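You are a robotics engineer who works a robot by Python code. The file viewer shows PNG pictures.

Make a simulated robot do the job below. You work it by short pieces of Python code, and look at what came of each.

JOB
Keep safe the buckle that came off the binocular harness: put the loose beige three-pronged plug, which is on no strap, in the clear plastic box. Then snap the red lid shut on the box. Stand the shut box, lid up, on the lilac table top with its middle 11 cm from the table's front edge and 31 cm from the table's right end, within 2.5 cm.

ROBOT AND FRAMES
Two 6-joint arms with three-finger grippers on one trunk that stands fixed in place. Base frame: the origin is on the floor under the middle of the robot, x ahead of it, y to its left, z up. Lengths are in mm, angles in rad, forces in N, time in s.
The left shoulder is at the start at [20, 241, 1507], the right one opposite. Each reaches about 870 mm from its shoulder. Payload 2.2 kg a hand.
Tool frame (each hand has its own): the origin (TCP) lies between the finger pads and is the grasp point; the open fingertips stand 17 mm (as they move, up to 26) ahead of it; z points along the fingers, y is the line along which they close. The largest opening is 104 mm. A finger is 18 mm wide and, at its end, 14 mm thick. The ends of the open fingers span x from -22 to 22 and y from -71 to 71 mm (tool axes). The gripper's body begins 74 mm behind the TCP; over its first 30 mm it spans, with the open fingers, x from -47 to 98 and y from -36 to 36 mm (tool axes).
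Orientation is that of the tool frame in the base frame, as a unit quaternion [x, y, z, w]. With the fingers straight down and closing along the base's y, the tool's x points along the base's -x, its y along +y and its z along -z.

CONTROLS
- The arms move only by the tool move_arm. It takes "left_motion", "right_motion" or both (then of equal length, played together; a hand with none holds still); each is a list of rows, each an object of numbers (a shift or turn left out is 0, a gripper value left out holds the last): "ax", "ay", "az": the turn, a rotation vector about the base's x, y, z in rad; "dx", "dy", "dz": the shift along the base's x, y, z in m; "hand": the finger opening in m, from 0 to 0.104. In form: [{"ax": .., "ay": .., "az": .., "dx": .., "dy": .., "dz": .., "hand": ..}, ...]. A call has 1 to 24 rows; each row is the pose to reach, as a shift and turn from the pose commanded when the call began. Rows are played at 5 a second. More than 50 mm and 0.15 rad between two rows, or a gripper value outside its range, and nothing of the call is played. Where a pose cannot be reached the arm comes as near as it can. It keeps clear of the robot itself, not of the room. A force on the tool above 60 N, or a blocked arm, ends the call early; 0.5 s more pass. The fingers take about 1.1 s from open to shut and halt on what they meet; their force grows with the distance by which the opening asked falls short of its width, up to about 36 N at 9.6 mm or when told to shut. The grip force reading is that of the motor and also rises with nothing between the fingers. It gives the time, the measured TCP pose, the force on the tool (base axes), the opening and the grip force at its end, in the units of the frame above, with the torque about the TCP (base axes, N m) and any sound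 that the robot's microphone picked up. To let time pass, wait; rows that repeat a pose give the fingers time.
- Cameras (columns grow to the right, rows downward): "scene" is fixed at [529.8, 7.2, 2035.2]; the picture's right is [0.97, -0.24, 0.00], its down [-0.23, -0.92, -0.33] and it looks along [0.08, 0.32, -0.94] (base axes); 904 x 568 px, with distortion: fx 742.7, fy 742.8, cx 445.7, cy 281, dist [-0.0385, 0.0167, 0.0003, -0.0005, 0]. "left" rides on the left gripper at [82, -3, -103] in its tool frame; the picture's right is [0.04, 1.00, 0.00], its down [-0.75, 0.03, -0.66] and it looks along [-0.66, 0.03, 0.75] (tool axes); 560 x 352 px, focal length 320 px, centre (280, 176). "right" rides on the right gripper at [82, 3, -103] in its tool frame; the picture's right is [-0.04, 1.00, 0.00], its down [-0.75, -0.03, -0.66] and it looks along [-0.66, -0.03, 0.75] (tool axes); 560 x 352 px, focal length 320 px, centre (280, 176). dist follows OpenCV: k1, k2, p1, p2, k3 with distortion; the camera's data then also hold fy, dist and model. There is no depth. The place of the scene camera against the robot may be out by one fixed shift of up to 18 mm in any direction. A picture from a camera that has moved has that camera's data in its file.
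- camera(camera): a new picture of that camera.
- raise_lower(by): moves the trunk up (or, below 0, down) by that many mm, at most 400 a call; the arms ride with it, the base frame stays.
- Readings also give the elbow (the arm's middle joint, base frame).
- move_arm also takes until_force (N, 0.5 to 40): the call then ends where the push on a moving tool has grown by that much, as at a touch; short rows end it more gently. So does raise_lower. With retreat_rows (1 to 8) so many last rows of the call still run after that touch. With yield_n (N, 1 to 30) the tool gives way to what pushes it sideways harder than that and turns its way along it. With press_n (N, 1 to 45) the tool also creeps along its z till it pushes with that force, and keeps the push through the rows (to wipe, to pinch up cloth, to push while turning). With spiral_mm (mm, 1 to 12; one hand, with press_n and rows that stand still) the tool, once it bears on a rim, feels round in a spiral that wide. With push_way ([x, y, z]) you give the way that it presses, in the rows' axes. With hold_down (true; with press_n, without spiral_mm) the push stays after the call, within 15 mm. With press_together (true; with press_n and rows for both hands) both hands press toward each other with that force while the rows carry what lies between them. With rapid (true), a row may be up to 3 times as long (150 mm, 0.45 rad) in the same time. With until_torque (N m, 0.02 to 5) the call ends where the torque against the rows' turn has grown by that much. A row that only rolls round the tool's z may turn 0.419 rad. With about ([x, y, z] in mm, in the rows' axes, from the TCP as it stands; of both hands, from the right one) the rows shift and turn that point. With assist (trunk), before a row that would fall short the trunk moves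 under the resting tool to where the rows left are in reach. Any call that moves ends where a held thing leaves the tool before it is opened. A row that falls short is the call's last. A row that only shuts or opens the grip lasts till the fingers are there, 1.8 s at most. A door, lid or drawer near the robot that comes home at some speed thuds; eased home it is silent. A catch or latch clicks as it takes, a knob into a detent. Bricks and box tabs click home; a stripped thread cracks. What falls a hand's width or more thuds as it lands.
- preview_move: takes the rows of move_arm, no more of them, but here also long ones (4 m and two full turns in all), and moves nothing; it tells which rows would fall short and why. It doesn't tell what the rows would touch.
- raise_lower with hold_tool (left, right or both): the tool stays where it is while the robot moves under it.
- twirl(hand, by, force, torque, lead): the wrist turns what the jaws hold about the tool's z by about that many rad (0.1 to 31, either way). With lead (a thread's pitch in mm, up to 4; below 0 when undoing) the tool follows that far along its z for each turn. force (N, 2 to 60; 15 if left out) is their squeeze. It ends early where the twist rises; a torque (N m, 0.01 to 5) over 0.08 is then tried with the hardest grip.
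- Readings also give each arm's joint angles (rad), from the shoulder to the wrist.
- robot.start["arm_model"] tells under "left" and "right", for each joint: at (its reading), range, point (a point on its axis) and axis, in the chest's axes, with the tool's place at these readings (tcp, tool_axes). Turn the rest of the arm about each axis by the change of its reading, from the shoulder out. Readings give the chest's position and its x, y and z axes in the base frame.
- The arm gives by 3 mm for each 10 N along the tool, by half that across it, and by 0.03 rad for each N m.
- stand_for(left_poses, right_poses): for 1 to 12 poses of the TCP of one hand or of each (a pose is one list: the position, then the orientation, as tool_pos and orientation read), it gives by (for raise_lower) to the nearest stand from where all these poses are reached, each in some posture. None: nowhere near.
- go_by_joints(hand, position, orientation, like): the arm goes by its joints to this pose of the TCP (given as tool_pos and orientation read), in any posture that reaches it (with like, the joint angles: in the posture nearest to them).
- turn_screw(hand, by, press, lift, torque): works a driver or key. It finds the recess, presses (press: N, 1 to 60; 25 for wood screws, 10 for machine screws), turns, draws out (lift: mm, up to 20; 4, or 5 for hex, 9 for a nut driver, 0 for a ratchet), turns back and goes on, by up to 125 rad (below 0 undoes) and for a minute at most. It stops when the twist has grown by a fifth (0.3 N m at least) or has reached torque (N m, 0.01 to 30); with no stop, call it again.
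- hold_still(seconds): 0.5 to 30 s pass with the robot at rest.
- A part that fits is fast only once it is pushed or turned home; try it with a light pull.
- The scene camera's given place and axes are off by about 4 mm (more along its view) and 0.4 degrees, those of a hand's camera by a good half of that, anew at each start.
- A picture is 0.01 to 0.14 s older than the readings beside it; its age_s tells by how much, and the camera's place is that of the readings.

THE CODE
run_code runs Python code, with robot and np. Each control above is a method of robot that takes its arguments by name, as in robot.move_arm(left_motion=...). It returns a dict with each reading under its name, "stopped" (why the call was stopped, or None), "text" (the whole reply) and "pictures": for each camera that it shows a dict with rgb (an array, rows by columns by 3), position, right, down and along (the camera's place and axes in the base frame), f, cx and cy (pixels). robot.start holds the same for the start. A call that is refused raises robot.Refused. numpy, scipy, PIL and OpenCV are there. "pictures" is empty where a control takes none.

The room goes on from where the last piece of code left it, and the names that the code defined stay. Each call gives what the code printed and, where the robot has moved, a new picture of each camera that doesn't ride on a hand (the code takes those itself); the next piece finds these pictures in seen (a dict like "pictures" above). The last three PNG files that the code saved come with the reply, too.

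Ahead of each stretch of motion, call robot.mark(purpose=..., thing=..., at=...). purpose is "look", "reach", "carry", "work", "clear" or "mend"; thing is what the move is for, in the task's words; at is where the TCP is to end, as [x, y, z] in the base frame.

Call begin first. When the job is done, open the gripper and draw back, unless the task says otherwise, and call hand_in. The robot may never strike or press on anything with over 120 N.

Request:
begin()

```text
The code runs in /workdir/runs/start0.
time: 0.0
left_tool_pos: [328.2, 384.3, 1265.7]
left_orientation: [0.0, 1.0, -0.001, 0.0]
left_contact_force: [0.2, 0.6, -0.4]
left_torque: [0.0, -0.04, 0.0]
left_opening: 103.9
left_finger_force: 0.1
left_joint angles: [-0.38, 2.119, 0.0, 2.251, 1.749, -0.934, 0.73]
left_elbow: [114.2, 531.4, 1661.3]
right_tool_pos: [515.6, -241.4, 1117.3]
right_orientation: [0.0, 1.0, -0.001, 0.0]
right_contact_force: [-0.5, 0.1, 0.2]
right_torque: [0.0, 0.02, 0.01]
right_opening: 104.0
right_finger_force: 0.1
right_joint angles: [0.513, 0.0, 0.0, 1.494, 0.0, -2.007, 0.0]
right_elbow: [214.0, -238.9, 1223.3]
trunk travel left (down, up): [-699.0, 43.0]
chest position: [0.2, 1.4, 1507.4]
chest axes: [[1.0, 0.0, -0.0008], [0.0, 1.0, -0.0001], [0.0008, 0.0001, 1.0]]
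at 0 s; pictures: scene
```

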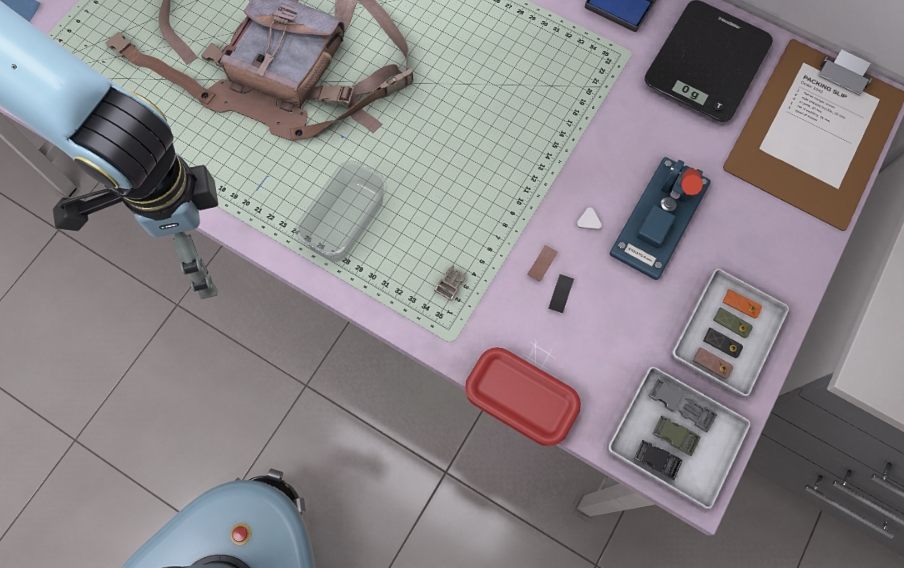

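```python
import cv2
from PIL import Image
print(robot.start.keys())
S=robot.start['pictures']['scene']
print({k:v for k,v in S.items() if k!='rgb'})
print(robot.start['arm_model'])
img=S['rgb']
Image.fromarray(img).resize((1808,1136),Image.LANCZOS).save('s.png')
for h in ['left','right']:
    r=robot.camera(camera=h)
    p=r['pictures'][h]
    print({k:v for k,v in p.items() if k!='rgb'})
    Image.fromarray(p['rgb']).resize((1120,704),Image.LANCZOS).save(h+'.png')
```

```text
dict_keys(['stopped', 'text', 'time', 'left_tool_pos', 'left_orientation', 'left_contact_force', 'left_torque', 'left_opening', 'left_finger_force', 'left_joint angles', 'left_elbow', 'right_tool_pos', 'right_orientation', 'right_contact_force', 'right_torque', 'right_opening', 'right_finger_force', 'right_joint angles', 'right_elbow', 'trunk travel left (down, up)', 'chest position', 'chest axes', 'pictures', 'arm_model'])
{'position': array([ 529.8,    7.2, 2035.2]), 'right': array([ 0.9705, -0.2412,  0.    ]), 'down': array([-0.2277, -0.9161, -0.3302]), 'along': array([ 0.0796,  0.3204, -0.9439]), 'f': 742.7, 'cx': 445.7, 'cy': 281.0, 'fy': 742.8, 'dist': array([-0.0385,  0.0167,  0.0003, -0.0005,  0.    ]), 'model': 'radial', 'age_s': 0.105}
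{'left': {'at': [-0.38083, 2.11883, 0.0, 2.2506, 1.74899, -0.93427, 0.72937], 'range': [[-1.15192, 2.96706], [-0.40143, 2.56563], [0.0, 0.0], [0.03491, 2.51327], [-2.86234, 2.86234], [-2.00713, 2.00713], [-3.00197, 3.00197]], 'point': [[19.5, 170.0, 0.3], [19.5, 241.0, 0.3], [39.4, 328.9, 50.1], [114.1, 533.9, 155.1], [197.3, 499.7, 99.3], [326.7, 384.1, -28.5], [326.8, 384.1, -83.5]], 'axis': [[0.0, -1.0, -0.0001], [0.9285, 0.0001, -0.3714], [0.0, 0.0, 0.0], [-0.317, 0.5211, -0.7924], [-0.6004, 0.5365, 0.593], [-0.6664, -0.7456, -0.0001], [-0.0014, 0.0011, 1.0]], 'slides': [False, False, False, False, False, False, False], 'tcp': [327.0, 383.9, -240.6], 'tool_axes': [[-1.0, -0.0001, -0.0014], [-0.0001, 1.0, -0.0011], [0.0014, -0.0011, -1.0]]}, 'right': {'at': [0.51278, 0.0, 0.0, 1.49453, 0.0, -2.00678, 0.0], 'range': [[-1.15192, 2.96706], [-0.40143, 2.56563], [0.0, 0.0], [0.03491, 2.51327], [-2.86234, 2.86234], [-2.00713, 2.00713], [-3.00197, 3.00197]], 'point': [[19.5, -170.4, 0.2], [19.5, -241.4, 0.2], [70.0, -241.4, -89.5], [214.5, -241.4, -283.9], [319.2, -241.4, -268.5], [514.4, -241.4, -177.4], [514.4, -241.4, -232.4]], 'axis': [[0.0, -1.0, -0.0001], [-0.8712, 0.0001, -0.4909], [0.0, 0.0, 0.0], [0.0, -1.0, -0.0001], [0.9061, -0.0001, 0.4231], [0.0, -1.0, -0.0001], [0.0009, 0.0001, -1.0]], 'slides': [False, False, False, False, False, False, False], 'tcp': [514.6, -241.4, -389.5], 'tool_axes': [[-1.0, 0.0, -0.0009], [0.0, 1.0, 0.0001], [0.0009, 0.0001, -1.0]]}}
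{'position': array([ 245.3,  380.2, 1369.3]), 'right': array([-0.0388,  0.9993, -0.0019]), 'down': array([0.7539, 0.0305, 0.6562]), 'along': array([ 0.6559,  0.0241, -0.7546]), 'f': 320.5, 'cx': 280.0, 'cy': 176.0, 'age_s': 0.036}
{'position': array([ 433.6, -238.4, 1220.3]), 'right': array([0.0398, 0.9992, 0.0016]), 'down': array([ 0.7547, -0.0311,  0.6554]), 'along': array([ 0.6549, -0.0248, -0.7553]), 'f': 320.5, 'cx': 280.0, 'cy': 176.0, 'age_s': 0.032}
at 0 s; pictures: s.png, left.png, right.png
```

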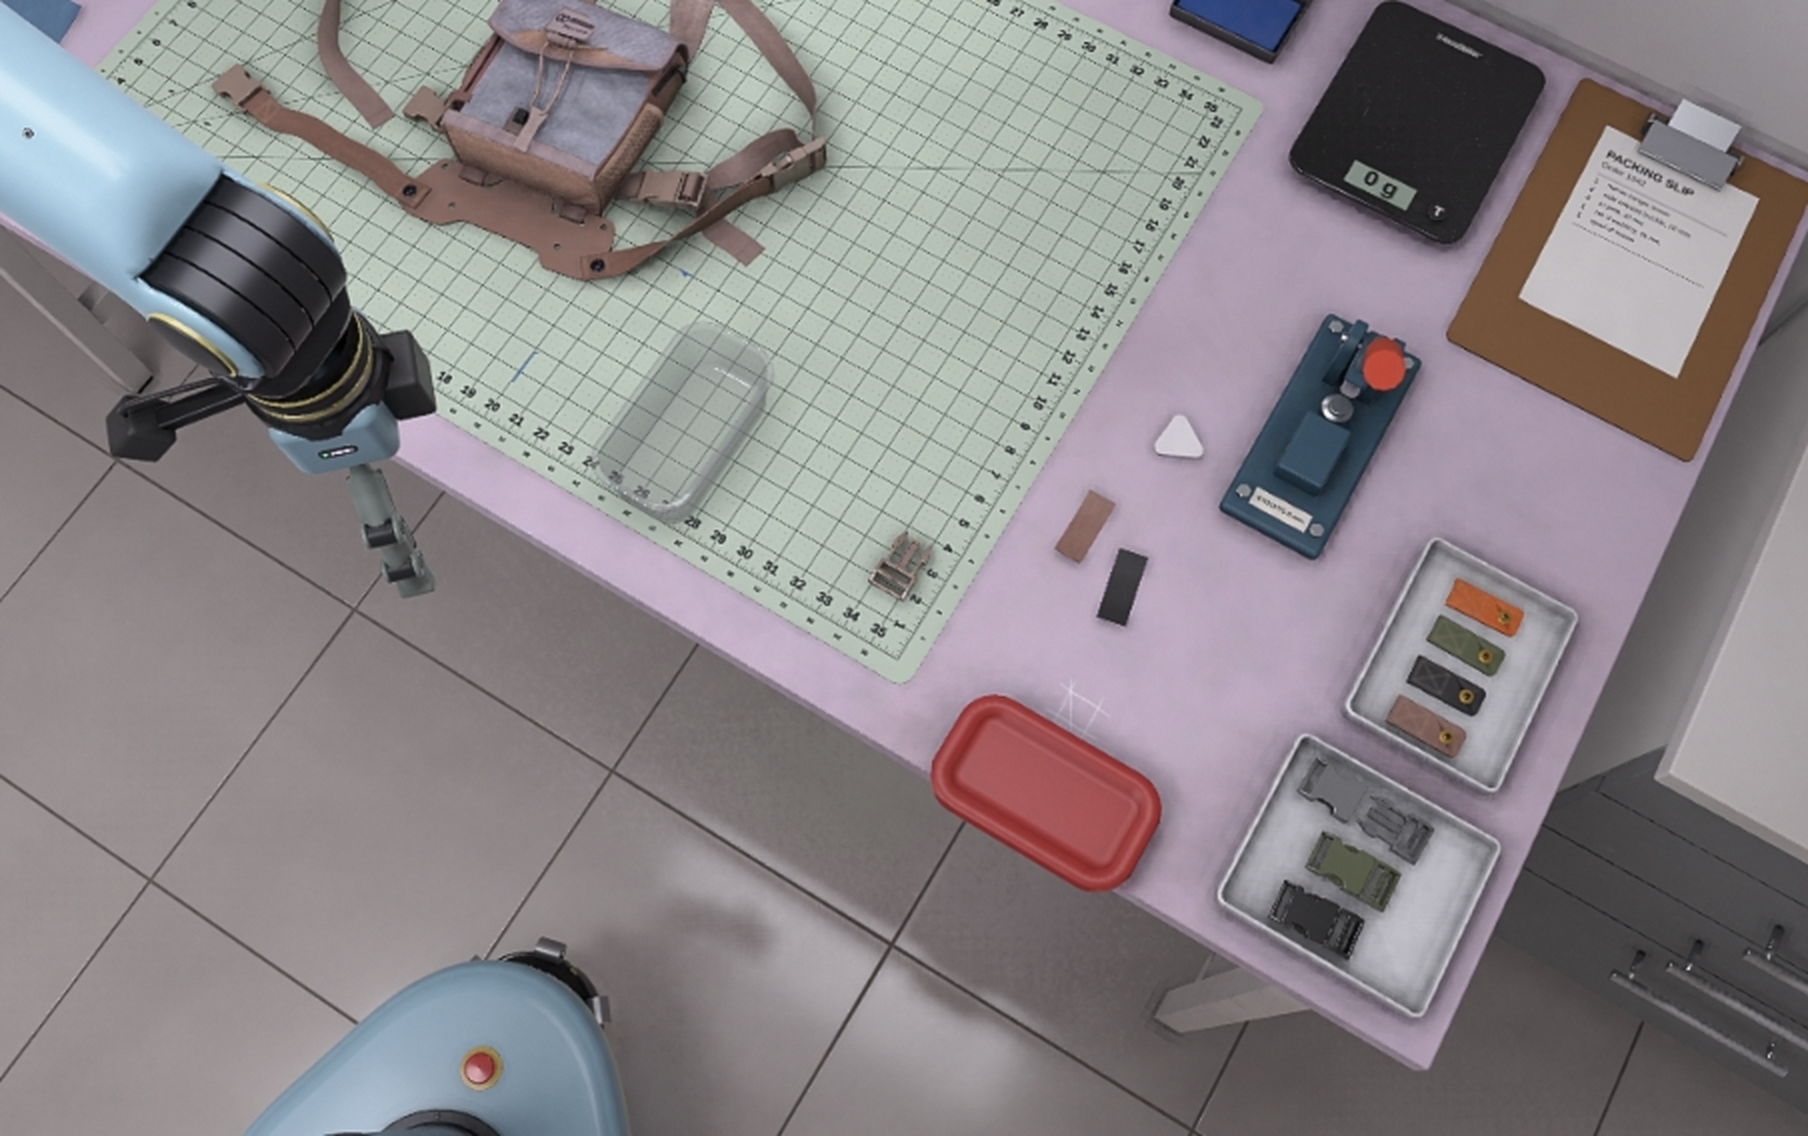

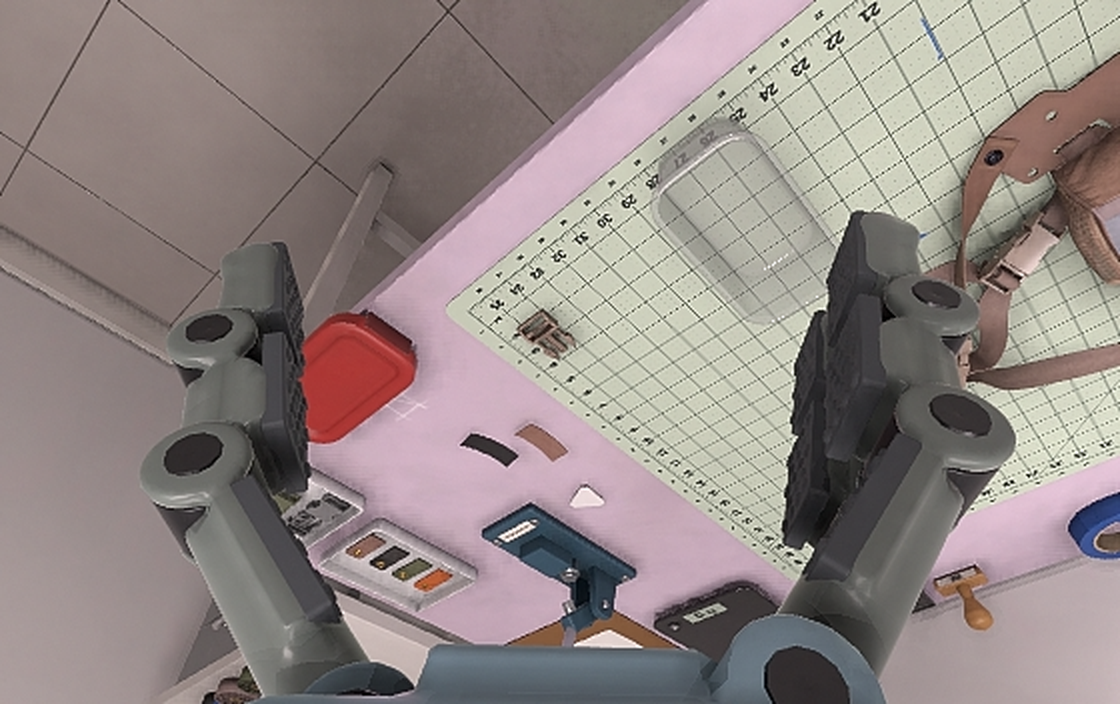

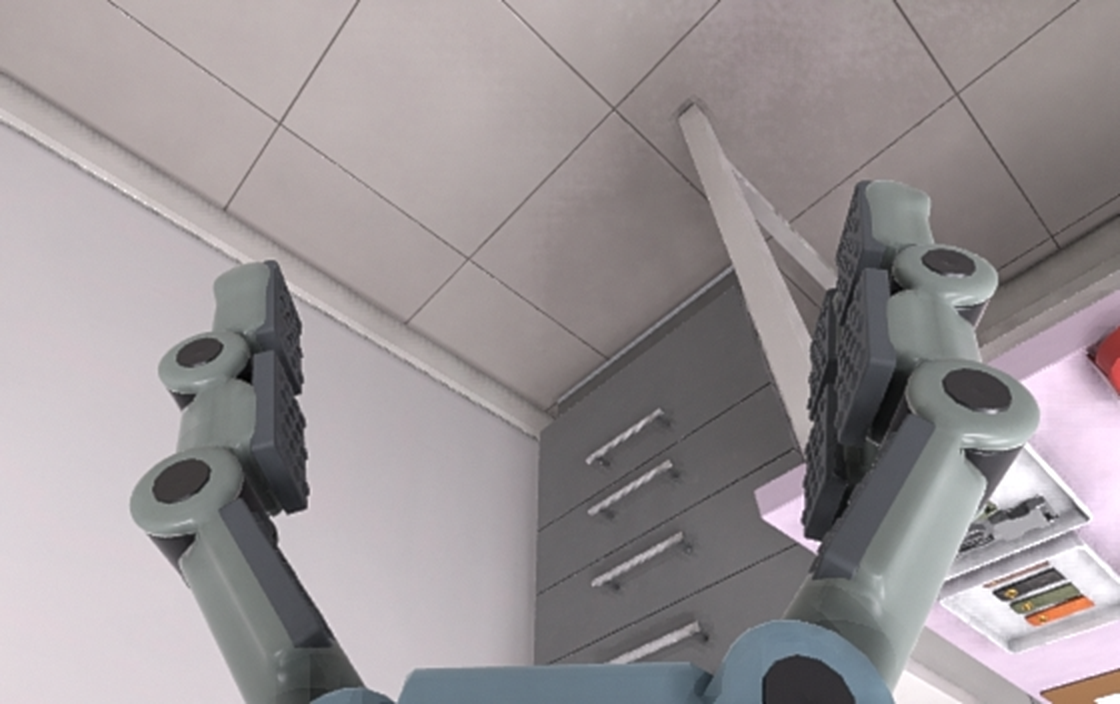

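```python
L0=robot.camera(camera='left')['pictures']['left']
R0=robot.camera(camera='right')['pictures']['right']
S0=robot.camera(camera='scene')['pictures']['scene']
def crop(p,x0,y0,x1,y1,s,name=None):
    im=Image.fromarray(p['rgb'][y0:y1,x0:x1]).resize(((x1-x0)*s,(y1-y0)*s),Image.BICUBIC)
    if name: im.save(name)
    return im
crop(S0,440,320,620,470,7,'a.png')
crop(S0,280,140,490,320,6,'b.png')
crop(L0,130,40,430,240,5,'c.png')
```

```text
at 0 s; pictures: a.png, b.png, c.png
```

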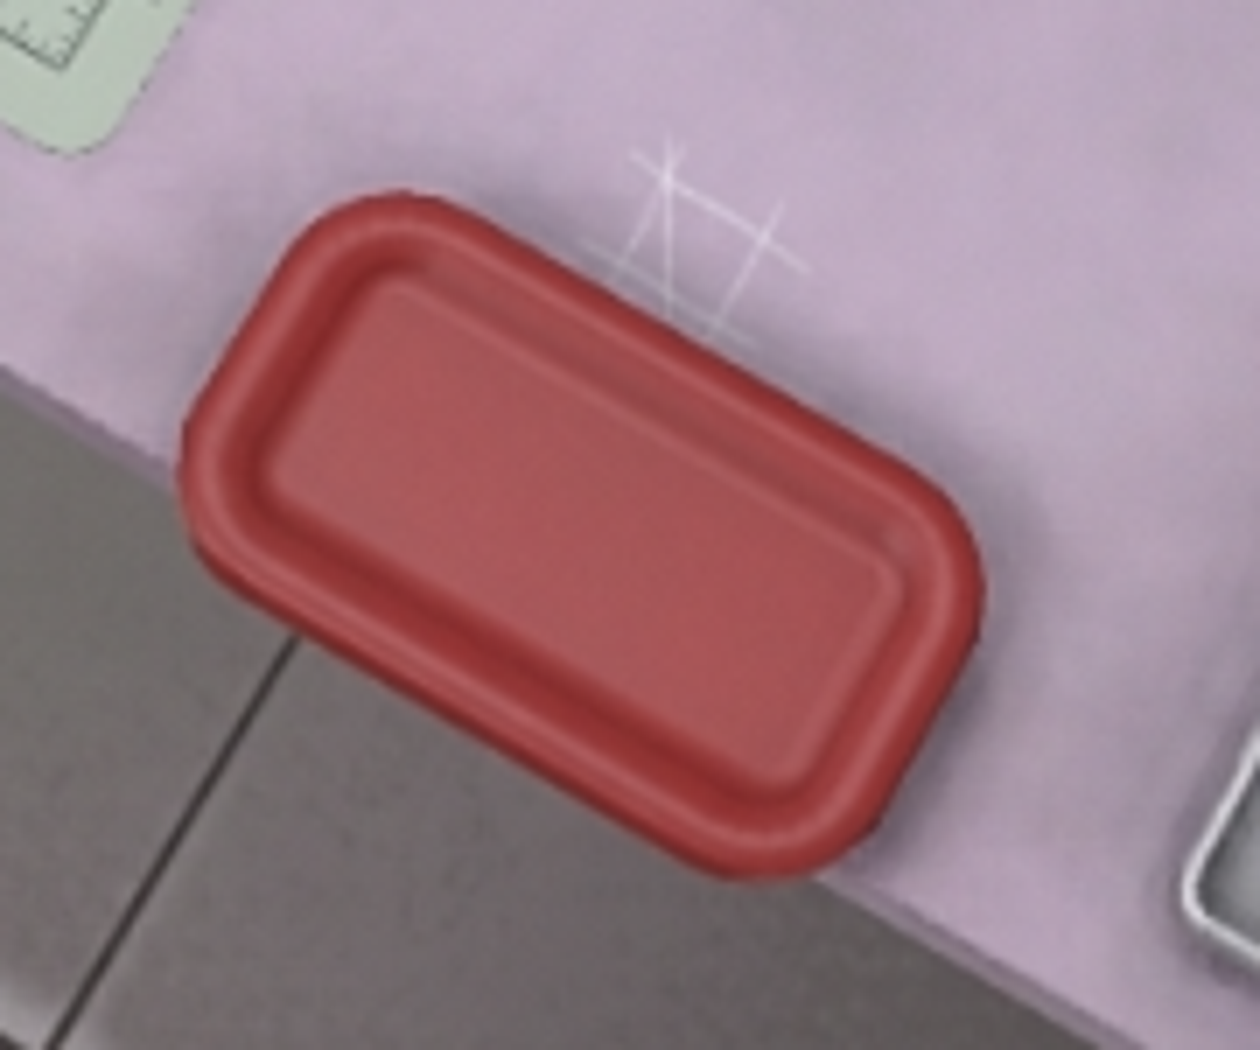

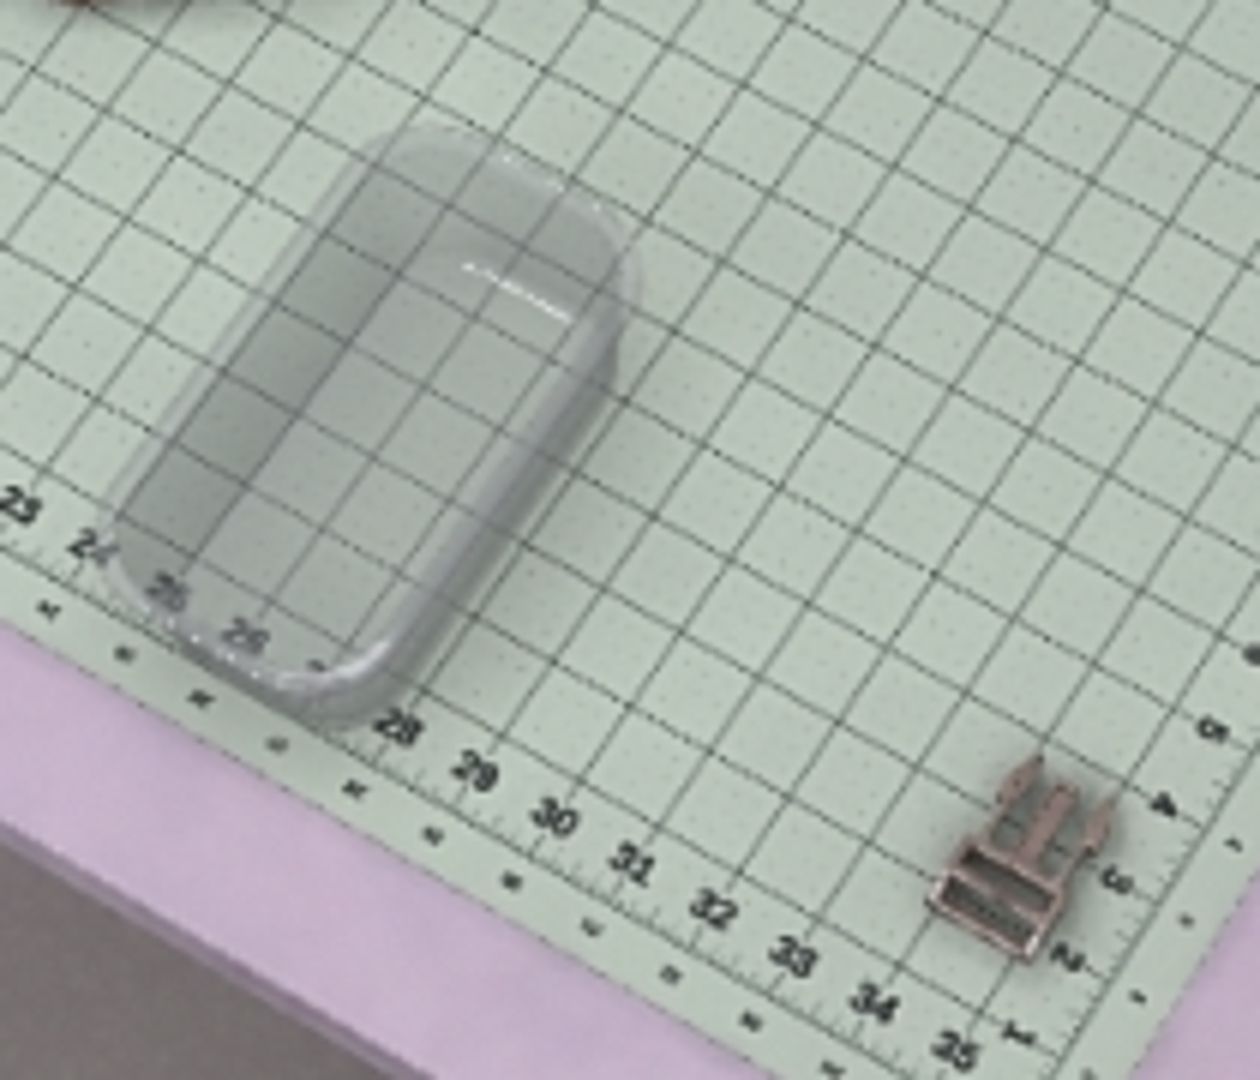

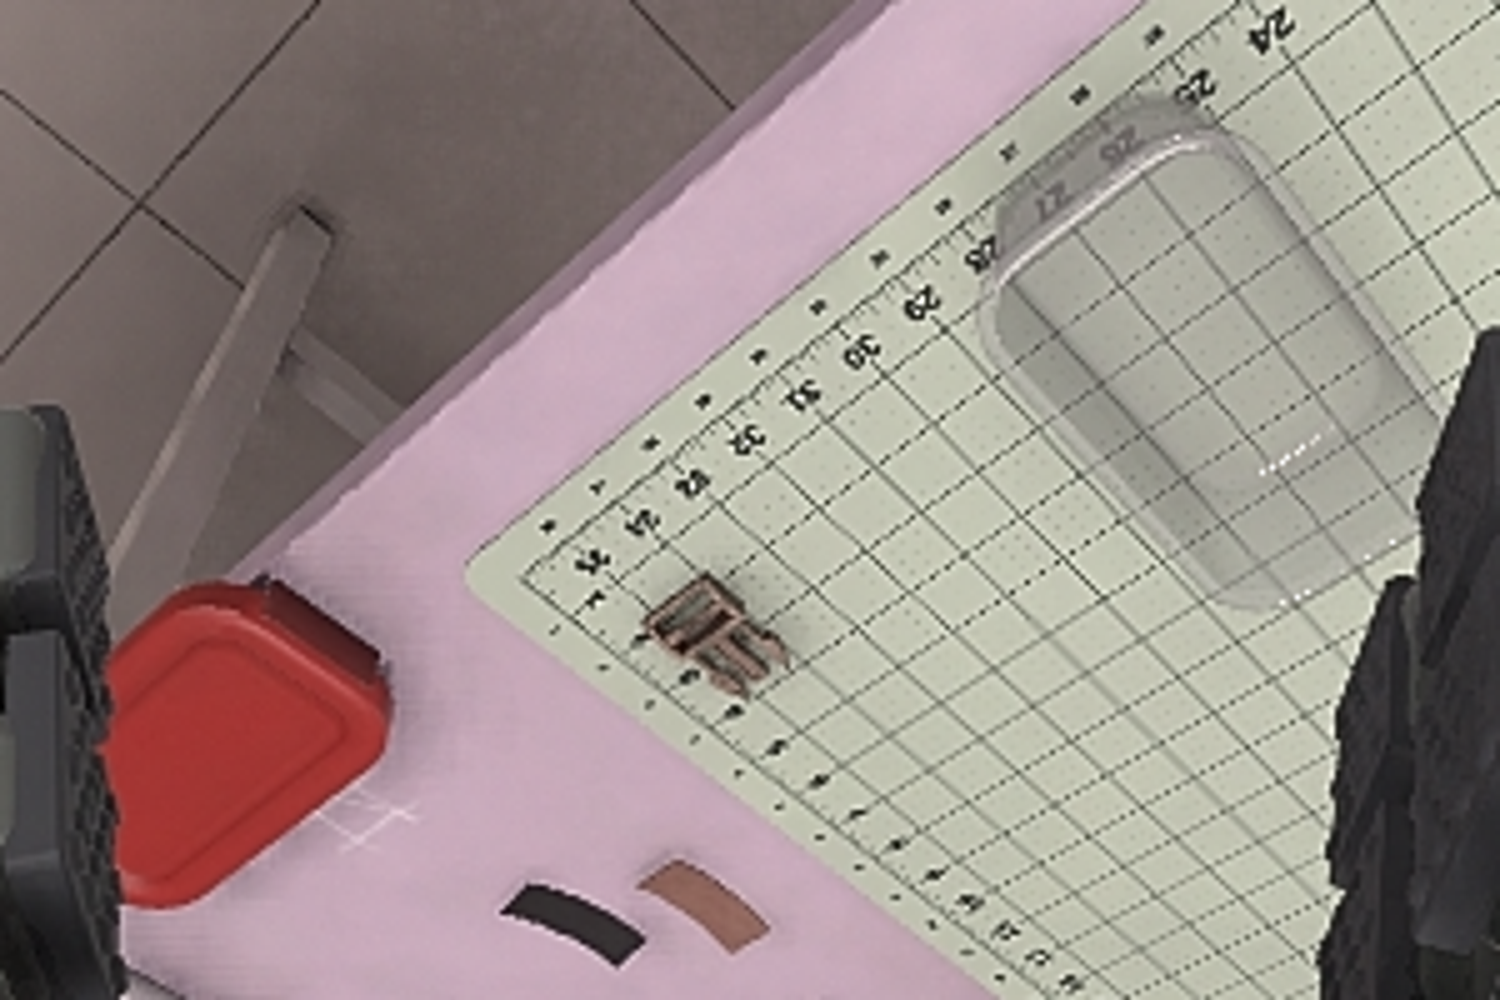

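```python
def ray(p,u,v):
    if 'dist' in p:
        K=np.array([[p['f'],0,p['cx']],[0,p.get('fy',p['f']),p['cy']],[0,0,1.]])
        x,y=cv2.undistortPoints(np.array([[[u,v]]],float),K,np.array(p['dist'])).ravel()
    else:
        x,y=(u-p['cx'])/p['f'],(v-p['cy'])/p['f']
    d=np.array(p['right'])*x+np.array(p['down'])*y+np.array(p['along'])
    return np.array(p['position'],float),d/np.linalg.norm(d)
def onz(p,u,v,z):
    o,d=ray(p,u,v); return o+d*(z-o[2])/d[2]
def proj(p,P):
    P=np.atleast_2d(P)-np.array(p['position'])
    M=np.array([p['right'],p['down'],p['along']])
    q=P@M.T
    x=q[:,0]/q[:,2];y=q[:,1]/q[:,2]
    if 'dist' in p:
        k1,k2,p1,p2,k3=p['dist'];r2=x*x+y*y
        s=1+k1*r2+k2*r2*r2+k3*r2**3
        x,y=x*s+2*p1*x*y+p2*(r2+2*x*x),y*s+p1*(r2+2*y*y)+2*p2*x*y
    return np.c_[x*p['f']+p['cx'],y*p.get('fy',p['f'])+p['cy']]
def tri(*obs):
    A=np.zeros((3,3));b=np.zeros(3);rs=[ray(*o) for o in obs]
    for o,d in rs:
        M=np.eye(3)-np.outer(d,d);A+=M;b+=M@o
    X=np.linalg.solve(A,b)
    return X,[float(np.linalg.norm(np.cross(X-o,d))) for o,d in rs]
def cp(x0,y0,s,u,v): return (x0+(u+.5)/s-.5,y0+(v+.5)/s-.5)
print(tri((S0,*cp(440,320,7,65,68)),(L0,*cp(130,40,5,522,578))))
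print(tri((S0,*cp(280,140,6,1038,757)),(L0,*cp(130,40,5,788,665))))
print(tri((S0,*cp(280,140,6,395,728)),(L0,*cp(130,40,5,985,255))))
print(tri((S0,*cp(440,320,7,668,178)),(L0,*cp(130,40,5,395,818))))
print(tri((S0,1179/2,437/2),(L0,588/2,497/2)))
print(tri((S0,597/2,266/2),(L0,994/2,157/2)))
```

```text
(array([609.51747101, 310.70454391, 898.03742695]), [2.8433444295561956, 2.8433444295561157])
(array([641.2189637 , 410.78164924, 905.32567789]), [2.713506384882579, 2.713506384882604])
(array([473.84964007, 463.930301  , 899.03864779]), [2.3393336336576156, 2.339333633657669])
(array([733.98835102, 251.73256879, 903.01454772]), [3.0760861593267106, 3.076086159326958])
(array([884.77040745, 439.78540401, 900.36619287]), [1.9682151621686683, 1.968215162168794])
(array([442.16511178, 720.41611139, 899.39054013]), [0.15291065635423495, 0.15291065635401618])
at 0 s; pictures: none, as the robot has not moved
```

```python
# table axes guess
A=onz(S0,0,112,900);B=onz(S0,712,531,900)
print(A,B,np.degrees(np.arctan2(*(B-A)[[1,0]])))
def rect(p,org,ex,z,u0,u1,v0,v1,s):
    ex=np.array([ex[0],ex[1],0.]);ex/=np.linalg.norm(ex);ey=np.array([-ex[1],ex[0],0])
    U,V=np.meshgrid(np.arange(u0,u1,1/s),np.arange(v1,v0,-1/s))
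    P=np.array([org[0],org[1],z])+U.reshape(-1,1)*ex+V.reshape(-1,1)*ey
    q=proj(p,P).astype(np.float32)
    return cv2.remap(p['rgb'],q[:,0].reshape(U.shape),q[:,1].reshape(U.shape),cv2.INTER_CUBIC)
ex=(B-A)/np.linalg.norm(B-A)
a=rect(S0,B,ex,900,-900,50,-60,400,1.6);b=rect(L0,B,ex,900,-900,50,-60,400,1.6)
Image.fromarray(a).save('a.png');Image.fromarray(b).save('b.png')
```

```text
[-68.89809669 894.45558172 900.        ] [909.75756683 -76.44305499 900.        ] -44.77202863600837
at 0 s; pictures: a.png, b.png
```

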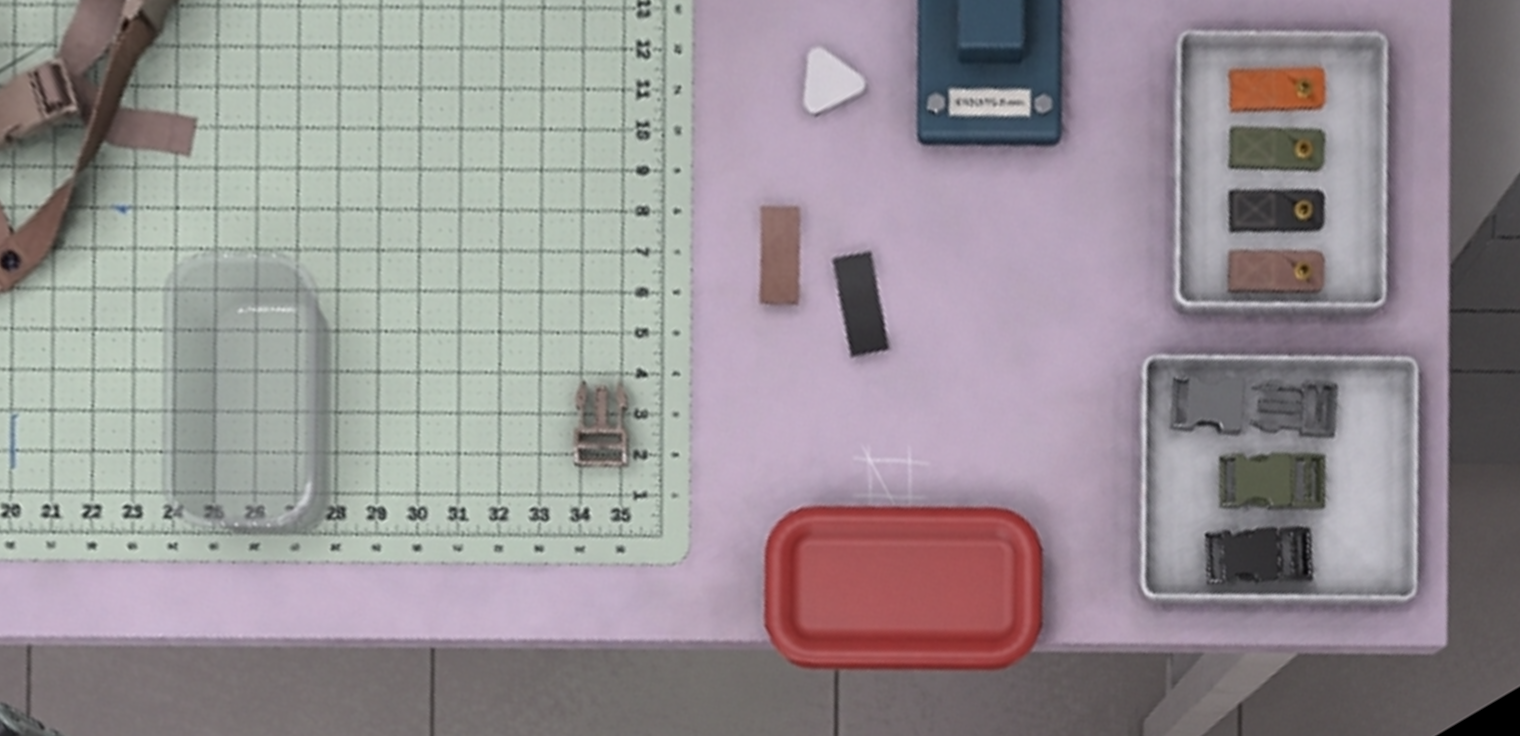

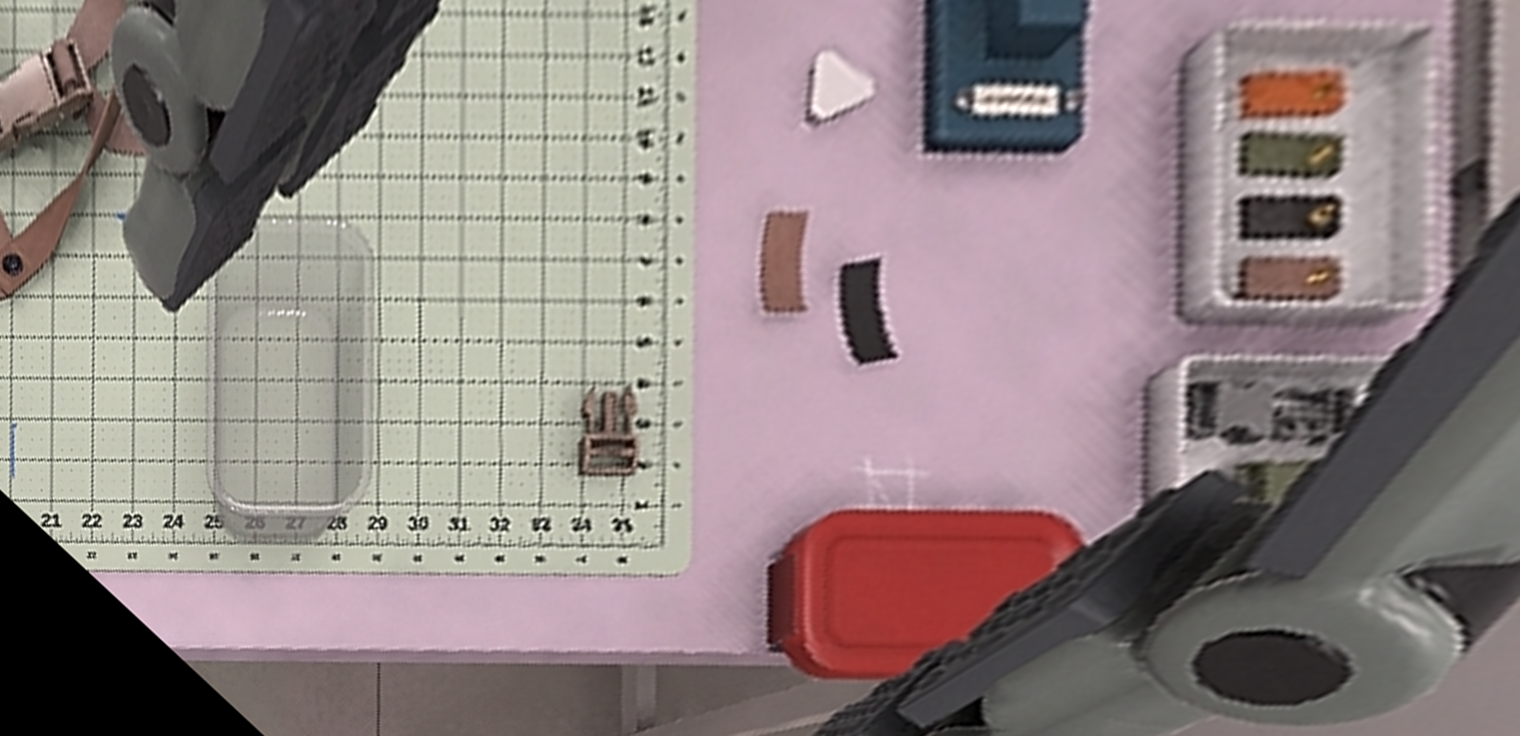

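```python
from scipy.optimize import least_squares
from scipy.spatial.transform import Rotation as Rot
from scipy import ndimage as ndi
ex=np.array([ex[0],ex[1],0]);ey=np.array([-ex[1],ex[0],0])
def grid_pts(p,org,ang,z,thr=0.45,irange=range(1,36),jrange=range(1,24),search=4):
    # org: base xy of grid point (36,0)
    e1=np.array([np.cos(ang),np.sin(ang),0]);e2=np.array([-e1[1],e1[0],0])
    out=[];s=4
    H,W=p['rgb'].shape[:2]
    g=cv2.cvtColor(p['rgb'],cv2.COLOR_RGB2GRAY).astype(np.float32)
    T=np.arange(-8*s,8*s+1)/s;TU,TV=np.meshgrid(T,T)
    tm=-np.maximum(np.exp(-TU**2/2/0.8**2),np.exp(-TV**2/2/0.8**2)).astype(np.float32)
    Rr=np.arange(-(8+search)*s,(8+search)*s+1)/s;U,V=np.meshgrid(Rr,Rr)
    for i in irange:
        for j in jrange:
            c=np.array([org[0],org[1],z])+(i-36)*25.4*e1+j*25.4*e2
            if (c-p['position'])@p['along']<30: continue
            q0=proj(p,c)[0]
            if not(5<q0[0]<W-5 and 5<q0[1]<H-5): continue
            q=proj(p,c+U.reshape(-1,1)*e1+V.reshape(-1,1)*e2).astype(np.float32)
            if q.min()<0 or q[:,0].max()>W-1 or q[:,1].max()>H-1: continue
            pa=cv2.remap(g,q[:,0].reshape(U.shape),q[:,1].reshape(U.shape),cv2.INTER_CUBIC)
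            m=cv2.matchTemplate(pa,tm,cv2.TM_CCOEFF_NORMED)
            y,x=np.unravel_index(m.argmax(),m.shape)
            if m.max()<thr or min(x,y)==0 or max(x,y)==m.shape[0]-1: continue
            dx=0.5*(m[y,x-1]-m[y,x+1])/(m[y,x-1]-2*m[y,x]+m[y,x+1]);dy=0.5*(m[y-1,x]-m[y+1,x])/(m[y-1,x]-2*m[y,x]+m[y+1,x])
            P=c+((x+dx)/s-search)*e1+((y+dy)/s-search)*e2
            out.append((i,j,*proj(p,P)[0],m.max()))
    return np.array(out)
def r2b(x,y): return B+(-900+x/1.6)*ex+(400-y/1.6)*ey
oS=r2b(662,536);oL=r2b(663,546)
ang=np.arctan2(ex[1],ex[0])-0.004
gS=grid_pts(S0,oS,ang,900,0.6);gL=grid_pts(L0,oL,ang,900,0.6)
print(len(gS),len(gL))
def adj(p,d):
    q=dict(p);R=Rot.from_rotvec(d[3:6]).as_matrix()
    M=np.array([p['right'],p['down'],p['along']]).T
    U_,_,Vt=np.linalg.svd(M);M=R@U_@Vt
    q['position']=np.array(p['position'])+d[:3];q['right'],q['down'],q['along']=M.T
    return q
def gw(g,m):
    e1=np.array([np.cos(m[3]),np.sin(m[3]),0]);e2=np.array([-e1[1],e1[0],0])
    return m[:3]+np.outer((g[:,0]-36)*25.4,e1)+np.outer(g[:,1]*25.4,e2)
def res(x):
    m=x[:4];r=[]
    r+=list((proj(adj(S0,x[4:10]),gw(gS,m))-gS[:,2:4]).ravel()/0.3)
    r+=list((proj(adj(L0,x[10:16]),gw(gL,m))-gL[:,2:4]).ravel()/0.3)
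    r+=list(x[4:7]/9)+list(x[7:10]/0.005)+list(x[10:13]/1.6)+list(x[13:16]/0.003)
    return np.array(r)
x0=np.r_[oL,ang,np.zeros(12)]
f=least_squares(res,x0,loss='soft_l1',x_scale=np.r_[1,1,1,.001,[1,1,1,.001,.001,.001]*2])
print(np.round(f.x,4),np.median(np.abs(f.fun))*0.3)
mat=f.x[:4];S1=adj(S0,f.x[4:10]);L1=adj(L0,f.x[10:16])
def qdown(yaw,tilt=None):
    R=Rot.from_euler('z',yaw)*Rot.from_quat([0,1,0,0])
    return R
for nm,P,yaws in [('plug',[622,392,920],[45,-135]),('box',[490,540,960],[45,-135]),('lid',[695,182,930],[-45,135]),('tgt',[765,216,960],[-45,45,135])]:
    for y in yaws:
        try:
            r=robot.stand_for(left_poses=[P+list(qdown(np.radians(y)).as_quat())]);print(nm,y,r['text'])
        except Exception as e: print(nm,y,e)
```

```text
392 164
[ 6.046688e+02  3.075435e+02  9.014544e+02 -7.887000e-01 -8.747400e+00
 -7.647200e+00  4.321000e-01  2.100000e-03 -2.900000e-03 -9.000000e-04
  1.999000e-01  1.855000e-01 -1.360000e-02 -1.400000e-03  8.000000e-04
  8.000000e-04] 0.040278302079684636
plug 45 by: -300.0
plug -135 by: -300.0
box 45 by: -400.0
box -135 by: -400.0
lid -45 by: None
lid 135 by: None
tgt -45 by: None
tgt 45 by: None
tgt 135 by: None
at 0 s; pictures: scene
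```

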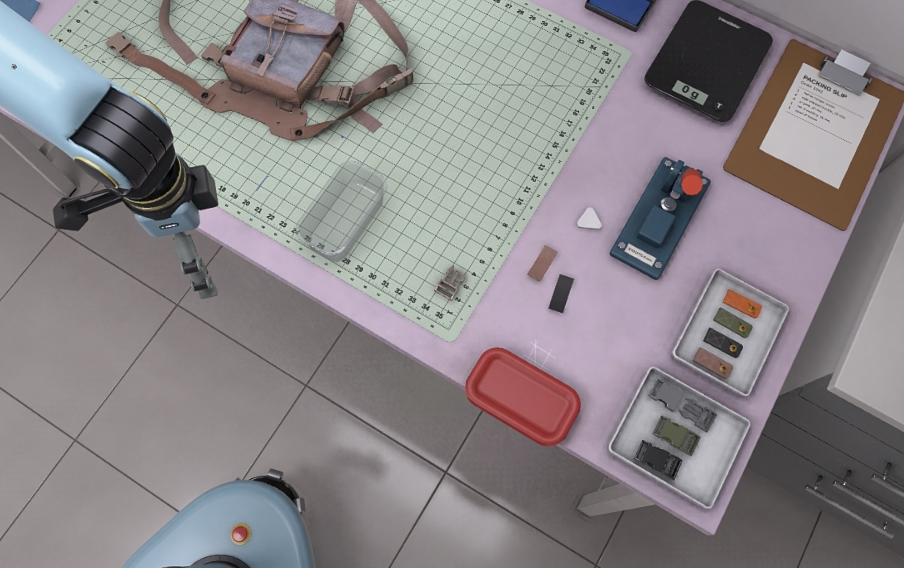

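```python
e1=np.array([np.cos(mat[3]),np.sin(mat[3]),0]);e2=np.array([-e1[1],e1[0],0]);ez=np.array([0,0,1.])
O=np.array([mat[0],mat[1],0])
def uv(P): P=np.array(P);return np.array([(P-O)@e1,(P-O)@e2,P[2]])
def b(u,v,z): return O+u*e1+v*e2+z*ez
def rectg(p,z,u0,u1,v0,v1,s,step=20):
    im=rect(p,O,e1,z,u0,u1,v0,v1,s).copy()
    for u in range(int(np.ceil(u0/step))*step,int(u1),step):
        x=int(round((u-u0)*s));cv2.line(im,(x,0),(x,8),(255,255,0),1);cv2.putText(im,str(u),(x-12,20),0,0.35,(0,0,255),1)
    for v in range(int(np.ceil(v0/step))*step,int(v1),step):
        y=int(round((v1-v)*s));cv2.line(im,(0,y),(8,y),(255,255,0),1);cv2.putText(im,str(v),(10,y+4),0,0.35,(0,0,255),1)
    return im
Image.fromarray(np.vstack([rectg(S1,900,30,530,-110,60,3),rectg(L1,900,30,530,-110,60,3)])).save('a.png')
Image.fromarray(np.hstack([rectg(S1,920,40,260,-110,50,4),rectg(L1,920,40,260,-110,50,4)])).save('b.png')
Image.fromarray(np.hstack([rectg(S1,955,-320,-160,-30,190,5),rectg(L1,955,-320,-160,-30,190,5)])).save('c.png')
def Rt(head,tilt,flip):
    # fingers lean toward heading 'head' (deg) by tilt; flip: camera on far/top side
    return Rot.from_euler('z',head,degrees=True)*Rot.from_euler('y',-tilt,degrees=True)*Rot.from_quat([0,1,0,0])*Rot.from_euler('z',180*flip,degrees=True)
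for nm,P,head in [('lid',[692,180,925],-45),('box',[490,540,965],45),('tgt',[762,212,965],-45),('tgt',[762,212,965],45),('tgt',[762,212,965],0)]:
    for fl in [0,1]:
        o=[]
        for t in [5,10,15,20,25,30,35,40,45,55]:
            r=robot.stand_for(left_poses=[P+list(Rt(head,t,fl).as_quat())]);o.append((t,r['by']))
        print(nm,head,fl,o)
```

```text
lid -45 0 [(5, None), (10, -400.0), (15, -400.0), (20, -400.0), (25, -400.0), (30, -400.0), (35, -500.0), (40, -500.0), (45, -500.0), (55, -400.0)]
lid -45 1 [(5, None), (10, -400.0), (15, -400.0), (20, -400.0), (25, -400.0), (30, -400.0), (35, -500.0), (40, -500.0), (45, -500.0), (55, -400.0)]
box 45 0 [(5, -300.0), (10, -200.0), (15, -200.0), (20, -200.0), (25, -100.0), (30, -100.0), (35, -100.0), (40, -100.0), (45, -100.0), (55, -100.0)]
box 45 1 [(5, -300.0), (10, -200.0), (15, -200.0), (20, -200.0), (25, -100.0), (30, -100.0), (35, -100.0), (40, -100.0), (45, -100.0), (55, -100.0)]
tgt -45 0 [(5, None), (10, None), (15, None), (20, None), (25, None), (30, None), (35, -500.0), (40, -500.0), (45, -500.0), (55, -500.0)]
tgt -45 1 [(5, None), (10, None), (15, None), (20, None), (25, None), (30, None), (35, -500.0), (40, -500.0), (45, -500.0), (55, -500.0)]
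tgt 45 0 [(5, None), (10, None), (15, None), (20, None), (25, None), (30, None), (35, -500.0), (40, -500.0), (45, -500.0), (55, -500.0)]
tgt 45 1 [(5, None), (10, None), (15, None), (20, None), (25, None), (30, None), (35, -500.0), (40, -500.0), (45, -500.0), (55, -500.0)]
tgt 0 0 [(5, None), (10, None), (15, None), (20, None), (25, -500.0), (30, -500.0), (35, -500.0), (40, -500.0), (45, -500.0), (55, -500.0)]
tgt 0 1 [(5, None), (10, None), (15, None), (20, None), (25, None), (30, None), (35, None), (40, None), (45, None), (55, None)]
at 0 s; pictures: scene, a.png, b.png, c.png
```

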